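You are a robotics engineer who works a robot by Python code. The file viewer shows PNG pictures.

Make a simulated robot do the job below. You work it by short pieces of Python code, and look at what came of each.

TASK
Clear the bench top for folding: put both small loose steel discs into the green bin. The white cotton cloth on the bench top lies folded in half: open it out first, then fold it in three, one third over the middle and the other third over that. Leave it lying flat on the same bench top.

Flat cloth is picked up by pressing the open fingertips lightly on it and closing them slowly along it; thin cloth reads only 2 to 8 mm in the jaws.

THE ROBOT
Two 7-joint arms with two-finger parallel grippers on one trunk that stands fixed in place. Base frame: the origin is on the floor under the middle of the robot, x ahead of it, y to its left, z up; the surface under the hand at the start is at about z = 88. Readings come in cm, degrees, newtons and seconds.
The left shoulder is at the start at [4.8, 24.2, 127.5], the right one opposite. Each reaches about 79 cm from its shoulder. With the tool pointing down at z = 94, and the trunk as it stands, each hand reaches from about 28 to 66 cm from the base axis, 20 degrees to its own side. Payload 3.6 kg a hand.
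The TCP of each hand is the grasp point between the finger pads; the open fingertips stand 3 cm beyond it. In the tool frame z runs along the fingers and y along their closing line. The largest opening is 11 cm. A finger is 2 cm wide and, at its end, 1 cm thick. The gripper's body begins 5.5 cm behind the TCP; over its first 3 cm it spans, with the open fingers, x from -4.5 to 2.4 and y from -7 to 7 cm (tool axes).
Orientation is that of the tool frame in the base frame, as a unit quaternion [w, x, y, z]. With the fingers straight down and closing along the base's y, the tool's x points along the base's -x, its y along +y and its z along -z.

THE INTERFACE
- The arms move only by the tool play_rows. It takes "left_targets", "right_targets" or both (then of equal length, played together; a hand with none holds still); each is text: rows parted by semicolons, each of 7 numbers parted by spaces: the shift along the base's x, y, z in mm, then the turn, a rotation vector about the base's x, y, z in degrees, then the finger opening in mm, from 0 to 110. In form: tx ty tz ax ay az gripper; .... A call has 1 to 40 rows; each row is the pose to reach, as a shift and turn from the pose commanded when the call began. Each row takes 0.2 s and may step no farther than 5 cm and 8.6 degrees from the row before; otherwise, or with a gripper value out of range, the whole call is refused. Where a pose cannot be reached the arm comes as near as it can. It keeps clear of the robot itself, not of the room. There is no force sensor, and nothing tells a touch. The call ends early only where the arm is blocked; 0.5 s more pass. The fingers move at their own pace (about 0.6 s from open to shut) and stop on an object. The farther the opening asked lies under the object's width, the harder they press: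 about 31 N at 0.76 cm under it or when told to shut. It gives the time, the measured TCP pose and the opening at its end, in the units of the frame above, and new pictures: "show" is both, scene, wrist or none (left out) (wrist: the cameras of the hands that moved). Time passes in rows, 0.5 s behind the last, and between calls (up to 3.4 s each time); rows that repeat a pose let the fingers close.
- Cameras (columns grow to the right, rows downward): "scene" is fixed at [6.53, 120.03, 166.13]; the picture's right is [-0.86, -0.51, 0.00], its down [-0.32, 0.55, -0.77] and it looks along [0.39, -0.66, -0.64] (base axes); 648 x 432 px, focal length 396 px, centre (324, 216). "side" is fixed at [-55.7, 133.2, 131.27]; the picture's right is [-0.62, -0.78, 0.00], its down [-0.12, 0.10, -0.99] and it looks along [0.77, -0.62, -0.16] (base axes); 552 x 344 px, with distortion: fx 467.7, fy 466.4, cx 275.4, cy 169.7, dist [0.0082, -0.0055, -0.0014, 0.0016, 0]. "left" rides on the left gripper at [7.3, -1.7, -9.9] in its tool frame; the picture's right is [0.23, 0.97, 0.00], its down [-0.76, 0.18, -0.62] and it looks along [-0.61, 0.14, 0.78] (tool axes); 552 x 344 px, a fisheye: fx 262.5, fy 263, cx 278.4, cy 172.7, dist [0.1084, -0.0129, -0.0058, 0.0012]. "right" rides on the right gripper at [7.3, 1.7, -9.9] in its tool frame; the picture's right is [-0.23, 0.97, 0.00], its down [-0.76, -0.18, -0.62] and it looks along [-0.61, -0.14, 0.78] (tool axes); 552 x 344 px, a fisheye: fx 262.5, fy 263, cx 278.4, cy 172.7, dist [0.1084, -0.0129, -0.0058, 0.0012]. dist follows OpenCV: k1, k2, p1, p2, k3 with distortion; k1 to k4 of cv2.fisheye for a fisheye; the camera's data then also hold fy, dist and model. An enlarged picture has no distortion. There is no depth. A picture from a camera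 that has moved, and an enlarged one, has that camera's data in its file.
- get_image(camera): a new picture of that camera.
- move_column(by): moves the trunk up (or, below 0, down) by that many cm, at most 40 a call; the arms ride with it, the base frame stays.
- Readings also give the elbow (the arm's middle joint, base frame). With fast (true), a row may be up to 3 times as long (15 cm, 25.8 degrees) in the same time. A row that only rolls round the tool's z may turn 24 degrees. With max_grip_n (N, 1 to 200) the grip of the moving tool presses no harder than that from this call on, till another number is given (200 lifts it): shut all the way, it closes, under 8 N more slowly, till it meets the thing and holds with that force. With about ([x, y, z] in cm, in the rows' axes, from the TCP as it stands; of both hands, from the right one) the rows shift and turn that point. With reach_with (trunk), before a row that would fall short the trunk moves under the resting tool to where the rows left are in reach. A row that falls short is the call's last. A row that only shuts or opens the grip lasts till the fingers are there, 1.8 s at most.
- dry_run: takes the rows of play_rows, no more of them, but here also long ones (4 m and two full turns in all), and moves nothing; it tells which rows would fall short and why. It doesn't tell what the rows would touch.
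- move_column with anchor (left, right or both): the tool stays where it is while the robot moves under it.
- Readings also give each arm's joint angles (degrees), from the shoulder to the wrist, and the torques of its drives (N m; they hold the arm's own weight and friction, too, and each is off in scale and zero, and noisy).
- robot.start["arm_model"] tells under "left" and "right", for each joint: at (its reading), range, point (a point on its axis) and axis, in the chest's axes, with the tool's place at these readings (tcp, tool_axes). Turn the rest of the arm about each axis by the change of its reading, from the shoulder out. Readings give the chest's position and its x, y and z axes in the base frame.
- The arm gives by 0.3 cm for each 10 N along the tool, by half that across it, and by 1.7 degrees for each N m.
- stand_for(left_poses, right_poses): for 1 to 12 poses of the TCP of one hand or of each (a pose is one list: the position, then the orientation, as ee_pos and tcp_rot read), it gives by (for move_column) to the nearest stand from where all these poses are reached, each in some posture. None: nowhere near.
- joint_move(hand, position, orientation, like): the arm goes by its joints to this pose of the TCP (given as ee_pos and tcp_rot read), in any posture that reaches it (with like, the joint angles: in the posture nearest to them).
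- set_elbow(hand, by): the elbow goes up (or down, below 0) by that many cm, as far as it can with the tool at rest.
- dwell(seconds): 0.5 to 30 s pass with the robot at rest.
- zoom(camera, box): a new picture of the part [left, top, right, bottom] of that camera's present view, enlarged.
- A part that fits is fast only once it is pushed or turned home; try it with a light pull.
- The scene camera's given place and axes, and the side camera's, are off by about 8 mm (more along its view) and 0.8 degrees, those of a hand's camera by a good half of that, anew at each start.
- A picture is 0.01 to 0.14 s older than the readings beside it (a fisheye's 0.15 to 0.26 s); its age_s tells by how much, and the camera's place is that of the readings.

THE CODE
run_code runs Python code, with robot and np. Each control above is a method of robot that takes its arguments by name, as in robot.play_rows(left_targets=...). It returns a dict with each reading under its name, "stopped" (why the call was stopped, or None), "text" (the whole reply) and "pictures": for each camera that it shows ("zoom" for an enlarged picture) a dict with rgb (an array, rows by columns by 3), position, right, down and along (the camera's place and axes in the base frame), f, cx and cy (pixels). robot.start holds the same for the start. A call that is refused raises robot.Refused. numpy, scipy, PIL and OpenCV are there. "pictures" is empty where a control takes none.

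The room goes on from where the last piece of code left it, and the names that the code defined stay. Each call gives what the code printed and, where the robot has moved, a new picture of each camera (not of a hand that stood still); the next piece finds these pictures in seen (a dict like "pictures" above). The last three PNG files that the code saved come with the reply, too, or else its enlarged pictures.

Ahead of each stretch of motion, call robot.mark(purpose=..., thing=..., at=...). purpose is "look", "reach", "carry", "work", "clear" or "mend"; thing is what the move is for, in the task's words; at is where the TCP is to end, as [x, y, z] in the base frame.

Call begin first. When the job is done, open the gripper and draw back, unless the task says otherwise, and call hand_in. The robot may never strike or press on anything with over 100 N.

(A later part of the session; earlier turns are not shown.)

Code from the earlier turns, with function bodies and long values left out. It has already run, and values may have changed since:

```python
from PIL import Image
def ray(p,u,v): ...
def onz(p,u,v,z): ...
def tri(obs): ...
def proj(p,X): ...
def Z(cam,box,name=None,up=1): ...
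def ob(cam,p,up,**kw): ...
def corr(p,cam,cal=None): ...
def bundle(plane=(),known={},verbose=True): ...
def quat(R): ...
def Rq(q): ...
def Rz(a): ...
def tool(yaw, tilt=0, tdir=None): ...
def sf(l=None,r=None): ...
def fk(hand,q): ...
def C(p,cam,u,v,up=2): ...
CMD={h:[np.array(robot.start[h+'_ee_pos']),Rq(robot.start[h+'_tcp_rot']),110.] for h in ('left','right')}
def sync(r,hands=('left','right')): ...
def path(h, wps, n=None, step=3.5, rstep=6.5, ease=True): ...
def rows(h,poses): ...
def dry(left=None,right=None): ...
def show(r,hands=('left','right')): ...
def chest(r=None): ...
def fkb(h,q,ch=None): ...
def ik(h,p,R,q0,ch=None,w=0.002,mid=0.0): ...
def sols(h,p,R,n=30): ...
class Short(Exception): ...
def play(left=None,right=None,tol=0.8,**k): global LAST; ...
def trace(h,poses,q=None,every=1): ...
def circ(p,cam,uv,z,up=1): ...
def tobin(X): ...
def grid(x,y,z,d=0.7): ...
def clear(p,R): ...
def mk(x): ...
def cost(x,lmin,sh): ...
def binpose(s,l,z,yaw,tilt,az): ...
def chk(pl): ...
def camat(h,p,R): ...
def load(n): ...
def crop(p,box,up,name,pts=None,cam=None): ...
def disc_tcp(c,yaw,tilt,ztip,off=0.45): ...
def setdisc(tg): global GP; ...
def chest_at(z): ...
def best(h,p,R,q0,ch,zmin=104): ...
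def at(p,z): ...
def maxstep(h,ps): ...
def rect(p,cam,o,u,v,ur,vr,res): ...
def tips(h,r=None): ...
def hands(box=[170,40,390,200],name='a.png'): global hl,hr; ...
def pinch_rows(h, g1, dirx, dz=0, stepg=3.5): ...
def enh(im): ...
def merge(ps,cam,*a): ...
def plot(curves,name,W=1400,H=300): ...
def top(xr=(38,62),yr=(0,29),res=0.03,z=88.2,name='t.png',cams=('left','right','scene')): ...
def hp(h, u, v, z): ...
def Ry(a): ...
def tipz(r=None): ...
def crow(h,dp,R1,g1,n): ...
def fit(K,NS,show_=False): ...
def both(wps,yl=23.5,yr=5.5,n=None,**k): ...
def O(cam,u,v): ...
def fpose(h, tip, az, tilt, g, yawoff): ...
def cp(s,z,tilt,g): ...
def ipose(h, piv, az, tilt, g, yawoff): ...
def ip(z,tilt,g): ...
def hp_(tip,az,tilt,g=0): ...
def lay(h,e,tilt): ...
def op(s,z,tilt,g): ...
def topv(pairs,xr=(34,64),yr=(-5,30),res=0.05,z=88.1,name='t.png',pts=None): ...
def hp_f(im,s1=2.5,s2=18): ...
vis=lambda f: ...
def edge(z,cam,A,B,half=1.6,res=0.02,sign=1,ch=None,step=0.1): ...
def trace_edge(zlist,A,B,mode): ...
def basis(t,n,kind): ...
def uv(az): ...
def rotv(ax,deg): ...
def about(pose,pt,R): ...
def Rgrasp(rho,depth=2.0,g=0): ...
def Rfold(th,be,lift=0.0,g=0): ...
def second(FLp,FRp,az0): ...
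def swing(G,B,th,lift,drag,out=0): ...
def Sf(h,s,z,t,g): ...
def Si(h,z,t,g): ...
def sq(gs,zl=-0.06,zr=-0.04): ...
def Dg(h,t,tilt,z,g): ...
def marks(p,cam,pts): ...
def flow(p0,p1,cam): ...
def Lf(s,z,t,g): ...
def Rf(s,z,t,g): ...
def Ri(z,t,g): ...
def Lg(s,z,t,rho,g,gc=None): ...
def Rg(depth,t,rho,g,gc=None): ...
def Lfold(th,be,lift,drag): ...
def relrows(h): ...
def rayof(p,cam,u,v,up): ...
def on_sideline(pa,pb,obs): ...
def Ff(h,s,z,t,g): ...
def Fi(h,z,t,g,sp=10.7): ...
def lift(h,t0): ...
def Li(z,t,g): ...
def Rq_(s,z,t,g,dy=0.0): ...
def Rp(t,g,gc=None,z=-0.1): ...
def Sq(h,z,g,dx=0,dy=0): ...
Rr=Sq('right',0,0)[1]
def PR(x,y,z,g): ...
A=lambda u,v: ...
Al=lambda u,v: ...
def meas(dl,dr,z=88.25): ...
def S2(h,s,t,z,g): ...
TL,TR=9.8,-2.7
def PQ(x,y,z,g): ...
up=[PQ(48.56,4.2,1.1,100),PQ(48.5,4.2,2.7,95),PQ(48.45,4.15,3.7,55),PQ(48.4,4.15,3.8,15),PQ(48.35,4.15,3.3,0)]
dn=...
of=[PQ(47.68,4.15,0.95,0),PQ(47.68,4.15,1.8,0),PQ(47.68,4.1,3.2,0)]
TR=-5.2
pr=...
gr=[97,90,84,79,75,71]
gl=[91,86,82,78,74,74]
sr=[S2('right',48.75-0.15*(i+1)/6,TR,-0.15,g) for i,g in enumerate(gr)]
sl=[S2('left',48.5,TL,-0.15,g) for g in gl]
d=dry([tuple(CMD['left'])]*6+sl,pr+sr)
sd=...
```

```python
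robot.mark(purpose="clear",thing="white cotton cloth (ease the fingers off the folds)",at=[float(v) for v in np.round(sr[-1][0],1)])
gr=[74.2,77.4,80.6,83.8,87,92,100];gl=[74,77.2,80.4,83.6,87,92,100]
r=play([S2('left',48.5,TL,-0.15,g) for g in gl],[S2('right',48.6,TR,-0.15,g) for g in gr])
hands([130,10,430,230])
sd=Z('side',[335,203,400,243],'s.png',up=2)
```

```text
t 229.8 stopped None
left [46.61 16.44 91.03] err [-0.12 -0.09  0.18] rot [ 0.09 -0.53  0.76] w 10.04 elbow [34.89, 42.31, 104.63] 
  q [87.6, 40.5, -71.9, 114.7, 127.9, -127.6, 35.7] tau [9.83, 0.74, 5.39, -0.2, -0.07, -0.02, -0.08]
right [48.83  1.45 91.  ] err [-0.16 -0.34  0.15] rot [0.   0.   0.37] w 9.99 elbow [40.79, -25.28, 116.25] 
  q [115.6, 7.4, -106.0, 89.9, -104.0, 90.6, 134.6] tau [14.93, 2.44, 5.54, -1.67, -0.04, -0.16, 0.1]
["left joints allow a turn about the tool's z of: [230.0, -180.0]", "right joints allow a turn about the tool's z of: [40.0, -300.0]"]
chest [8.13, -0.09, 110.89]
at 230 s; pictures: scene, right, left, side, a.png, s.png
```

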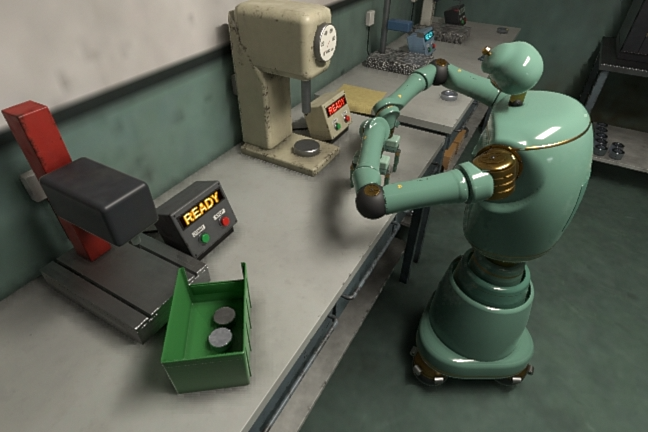

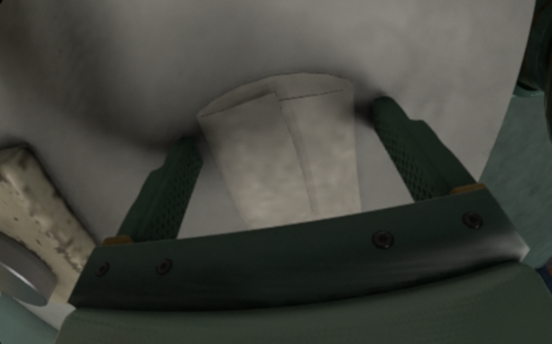

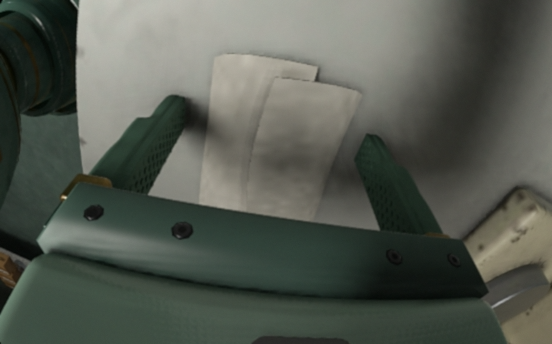

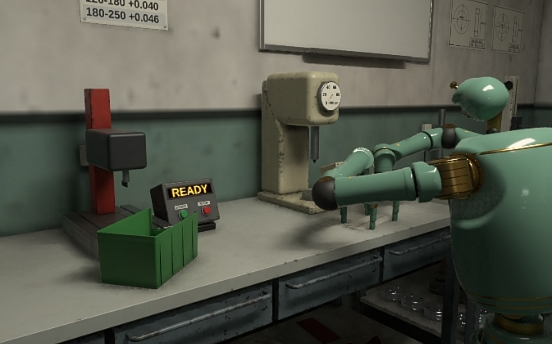

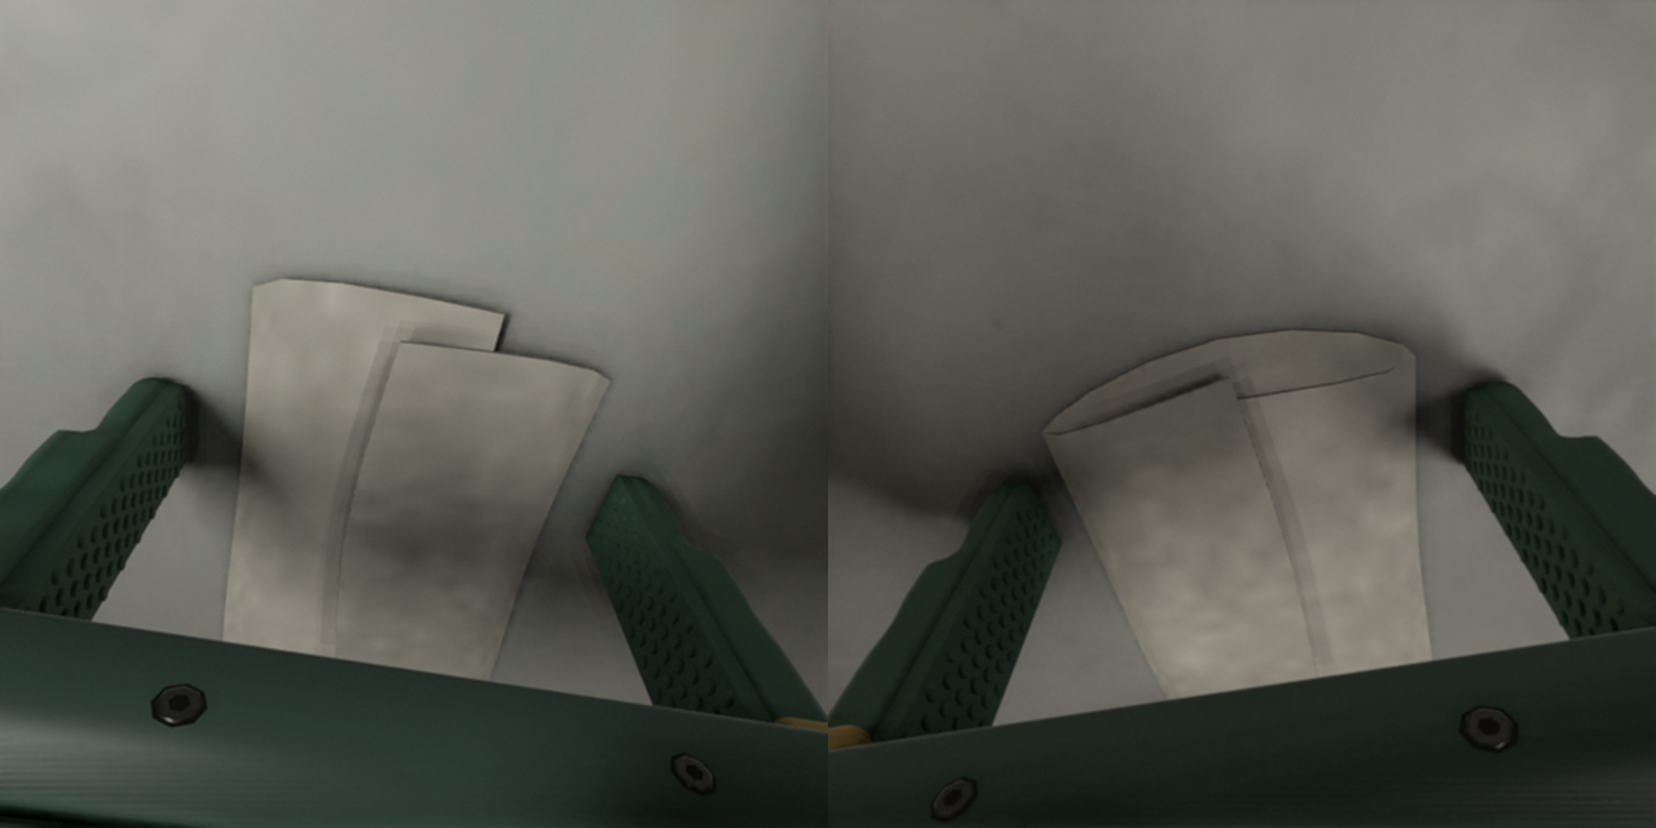

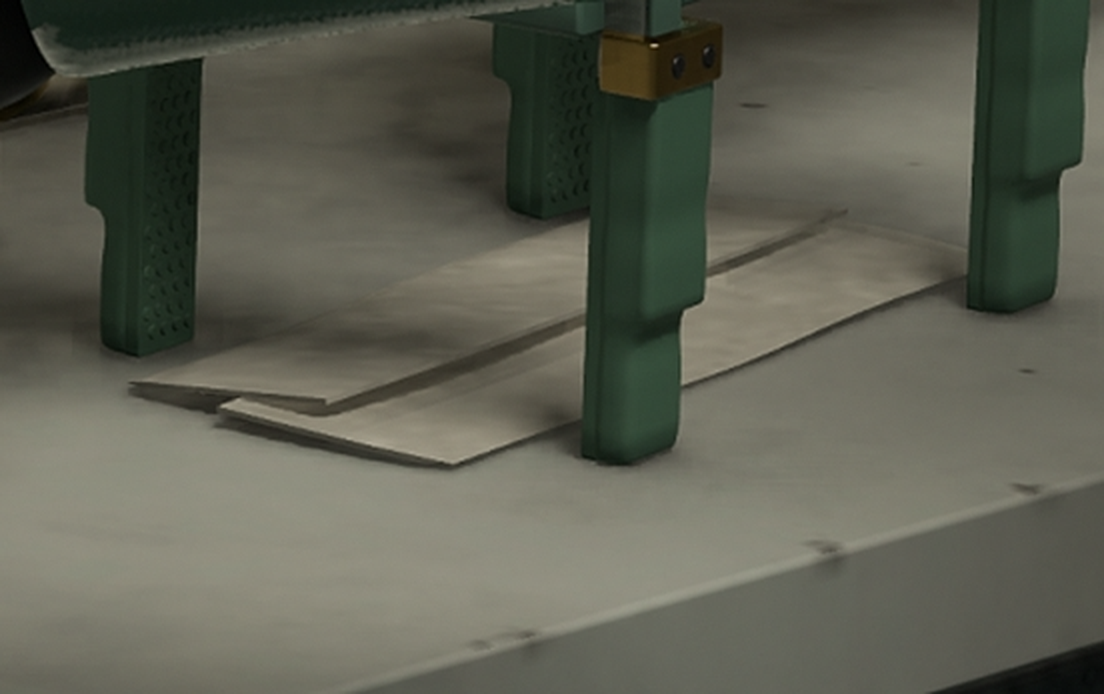

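```python
P=meas(dict(B0=(253,287),A0=(503,314),E0=(402,342),D0=(610,382),E1=(348,530),B1=(237,490),B2=(223,638),D1=(533,555),D2=(491,680),E2=(336,650)),
       dict(E4=(1228,374),D4=(1043,432),B4=(1415,356),C4=(1225,339),D3=(1125,605),D2r=(1167,696),B3=(1421,560),B2r=(1432,655)))
print('E0',tri([Al(402,342),C(sd,'side',326,402)]))
print('E4',tri([A(1228,374),C(sd,'side',847,211)]))
Rl=CMD['left'][1];Rr=CMD['right'][1];p0=CMD['left'][0];p1=CMD['right'][0]
wl=[(p0+[0,0.1,3.5],Rl,105),(p0+[0,5,8],tool(-84,6,-90),105),(np.array([46,36,103.]),tool(-90,22,-90),105)]
wr=[(p1+[0,-0.1,3.5],Rr,105),(p1+[-1,-4,8],tool(96,4,90),105),(np.array([45,-14,104.]),tool(92,12,90),105)]
pl=path('left',wl,n=11);pr=path('right',wr,n=11)
for a,b in zip(pl,pr): print(np.round(a[0],1),np.round(b[0],1))
d=dry(pl,pr)
```

```text
B0 [42.46 19.31]  s 44.74 t 13.21
A0 [47.26 20.64]  s 49.68 t 13.86
E0 [45.57 19.38]  s 47.82 t 12.85
D0 [50.06 20.22]  s 52.39 t 13.05
E1 [45.97 14.44]  s 47.54 t 7.91
B1 [43.09 14.6 ]  s 44.70 t 8.46
B2 [43.71  9.38]  s 44.59 t 3.20
D1 [50.78 15.45]  s 52.44 t 8.23
D2 [51.95 10.57]  s 52.91 t 3.24
E2 [46.98 10.1 ]  s 47.93 t 3.47
E4 [49.07 -0.8 ]  s 48.48 t -7.62
D4 [53.33  0.15]  s 52.83 t -7.27
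B4 [45.19 -0.84]  s 44.63 t -7.12
C4 [49.06 -1.52]  s 48.37 t -8.34
D3 [52.54  5.43]  s 52.79 t -1.93
D2r [51.99  9.36]  s 52.79 t 2.03
B3 [44.52  4.55]  s 44.72 t -1.69
B2r [43.83  8.2 ]  s 44.55 t 2.02
E0 (array([45.47, 19.46, 88.69]), [0.07, 0.07])
E4 (array([49.05, -0.92, 88.55]), [0.01, 0.01])
[46.7 16.6 92.5] [49.   1.8 92.3]
[46.7 16.6 94.2] [49.   1.7 93.9]
[46.7 17.4 95.9] [48.9  1.3 95.6]
[46.7 19.6 97.8] [48.5 -0.4 97.4]
[46.7 22.3 99.2] [47.9 -2.5 99.1]
[ 46.7  24.9 100.5] [ 47.4  -4.7 100.5]
[ 46.6  27.7 101.5] [ 46.8  -6.9 101.8]
[ 46.4  30.2 102.3] [ 46.2  -9.1 102.7]
[ 46.3  32.4 102.7] [ 45.8 -11.  103.3]
[ 46.1  34.3 102.9] [ 45.4 -12.6 103.7]
[ 46.  36. 103.] [ 45. -14. 104.]
every row is in reach
at 230 s; pictures: scene, side
```

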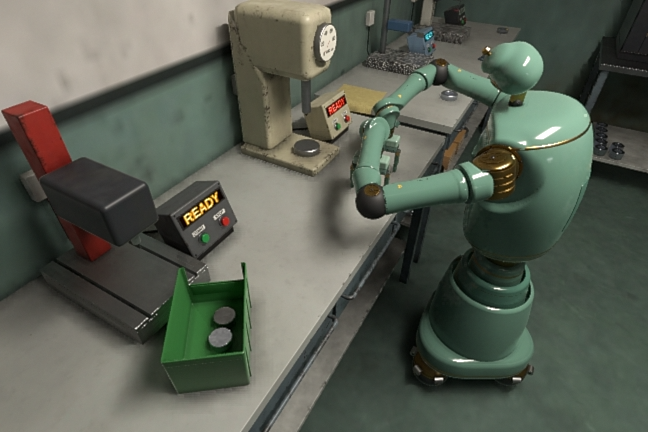

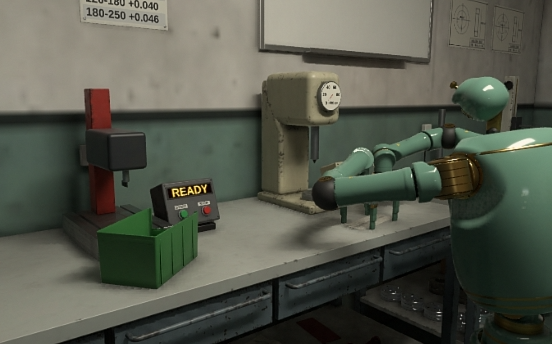

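```python
print(maxstep('left',pl),maxstep('right',pr))
robot.mark(purpose="clear",thing="white cotton cloth (hands away)",at=[46,36,103])
r=play(pl,pr)
L=robot.get_image(camera='left')['pictures']['left'];R_=robot.get_image(camera='right')['pictures']['right']
SC=Z('scene',[325,150,410,215],'b.png',up=1.5)
sd=Z('side',[335,203,400,243],'s.png',up=2)
topv([(L,'left'),(R_,'right')],xr=(38,58),yr=(-5,28))
```

```text
(np.float64(3.009180481378574), np.float64(3.376765186730753)) (np.float64(2.7649608091022033), np.float64(2.2312633774299253))
t 232.6 stopped None
left [ 45.86  35.99 102.95] err [-0.14 -0.01 -0.05] rot [-0.1   0.04  0.65] w 10.54 elbow [21.27, 53.34, 108.4] 
  q [84.1, 72.7, -47.8, 103.9, 155.6, -128.3, -8.0] tau [8.51, 3.09, 6.33, -0.78, 0.51, 0.33, -0.05]
right [ 44.96 -14.24 104.15] err [-0.04 -0.24  0.15] rot [-0.31 -0.12  0.02] w 10.48 elbow [32.38, -43.96, 120.5] 
  q [128.2, 44.5, -96.7, 114.5, -95.2, 98.0, 127.3] tau [13.58, -0.11, 6.85, -2.81, 0.03, -0.25, 0.08]
["left joints allow a turn about the tool's z of: [180.0, -190.0]", "right joints allow a turn about the tool's z of: [40.0, -300.0]"]
chest [8.19, -0.09, 110.91]
at 233 s; pictures: scene, right, left, side, b.png, s.png, t.png
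```

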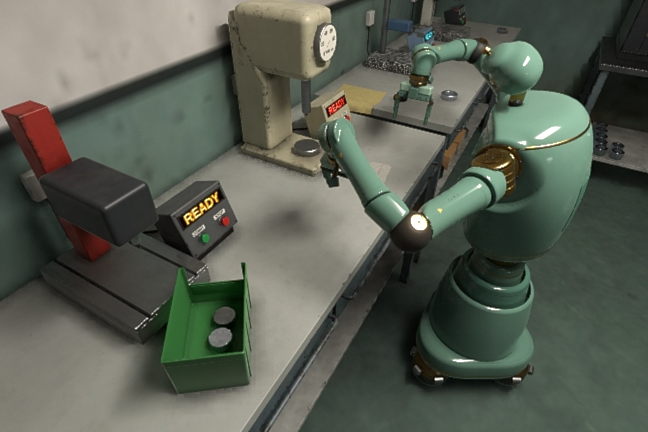

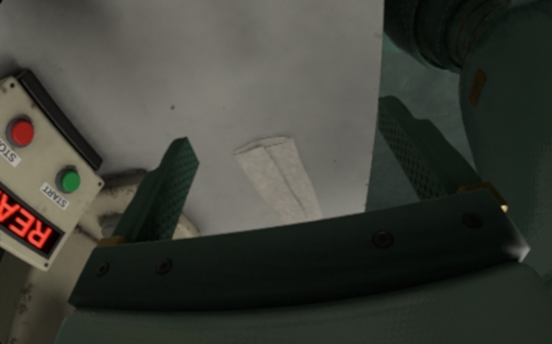

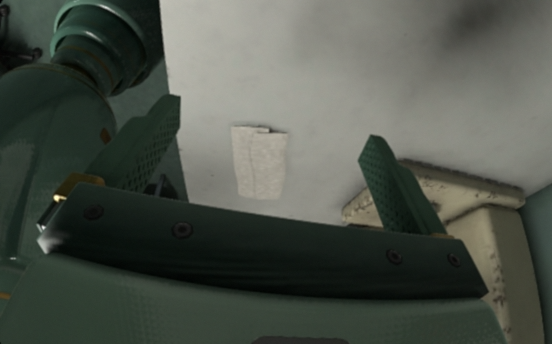

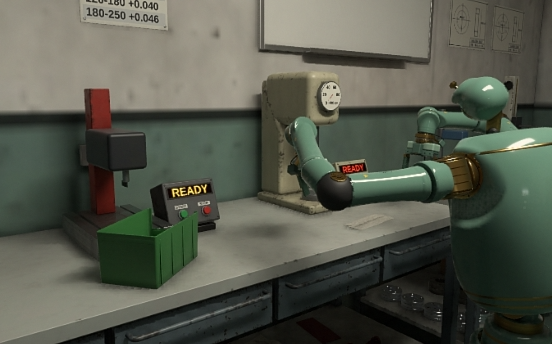

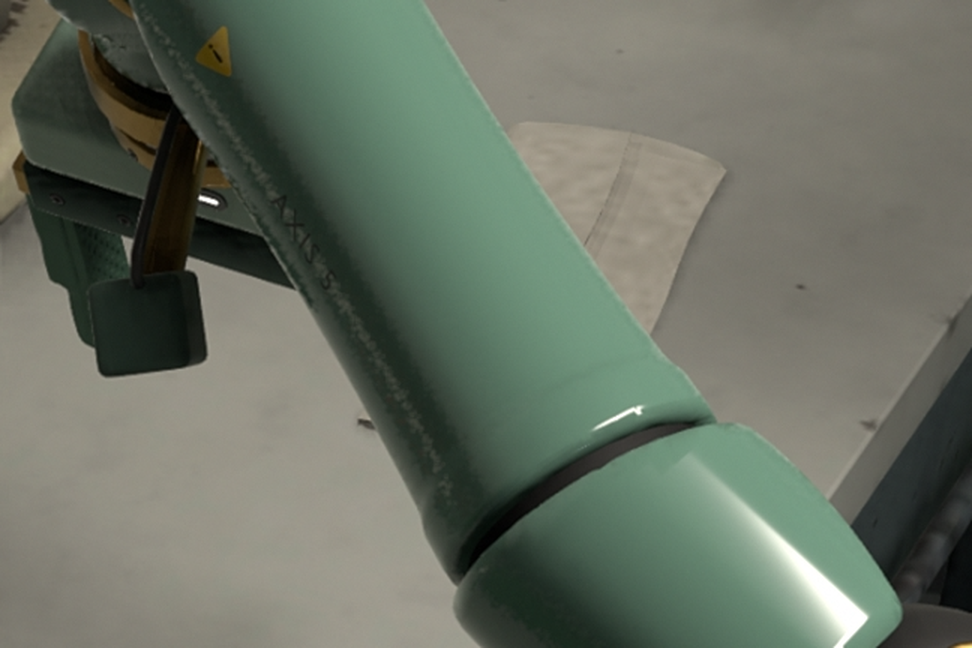

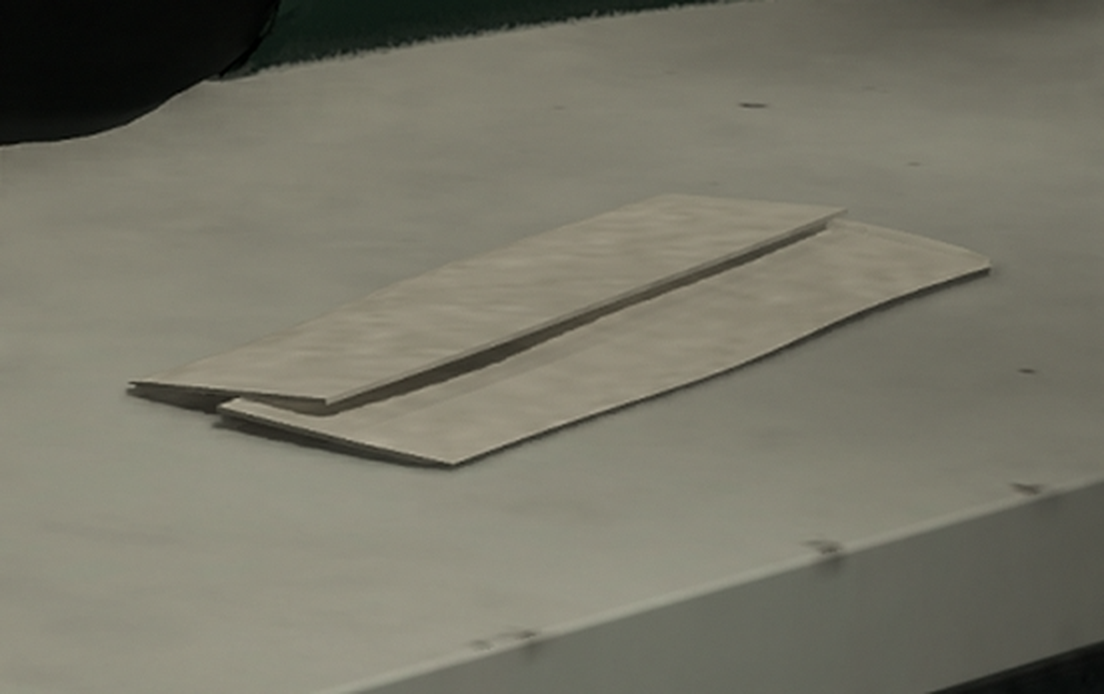

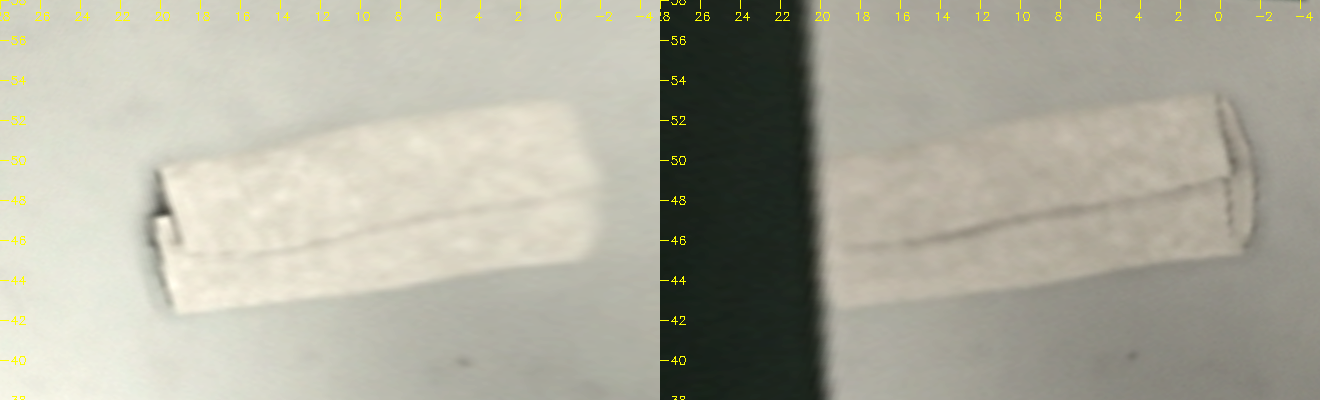

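```python
Z('scene',[150,250,270,400],'b.png')
now=robot.get_image(camera='scene')['pictures']['scene']['rgb']
st=robot.start['pictures']['scene']['rgb']
Image.fromarray(np.hstack([st,now])).resize((1944,648),Image.LANCZOS).save('c.png')
```

```text
at 233 s; pictures: b.png, c.png
```

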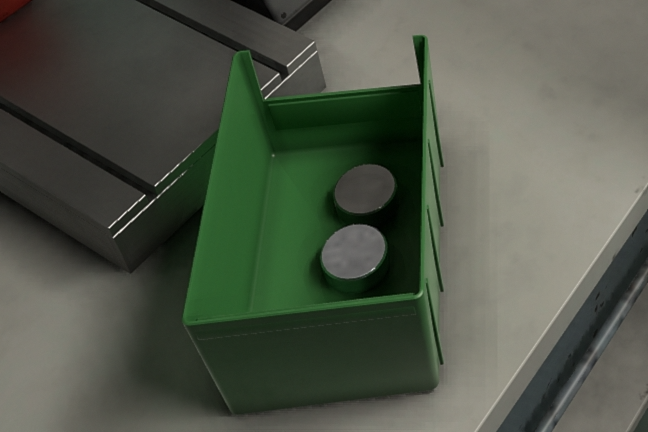

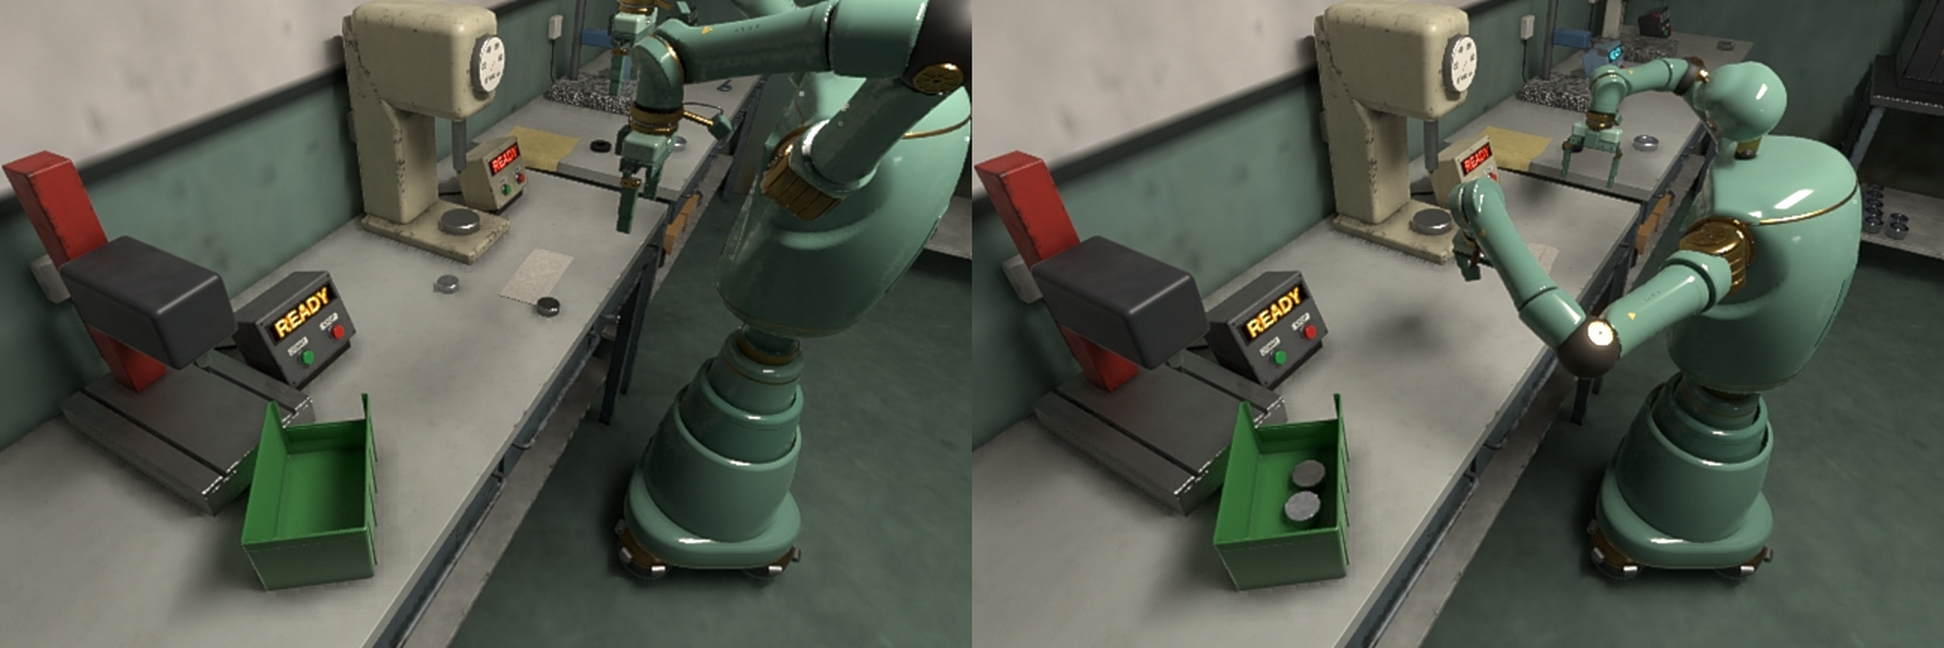

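Request:
hand_in()

```text
Handed in.
```

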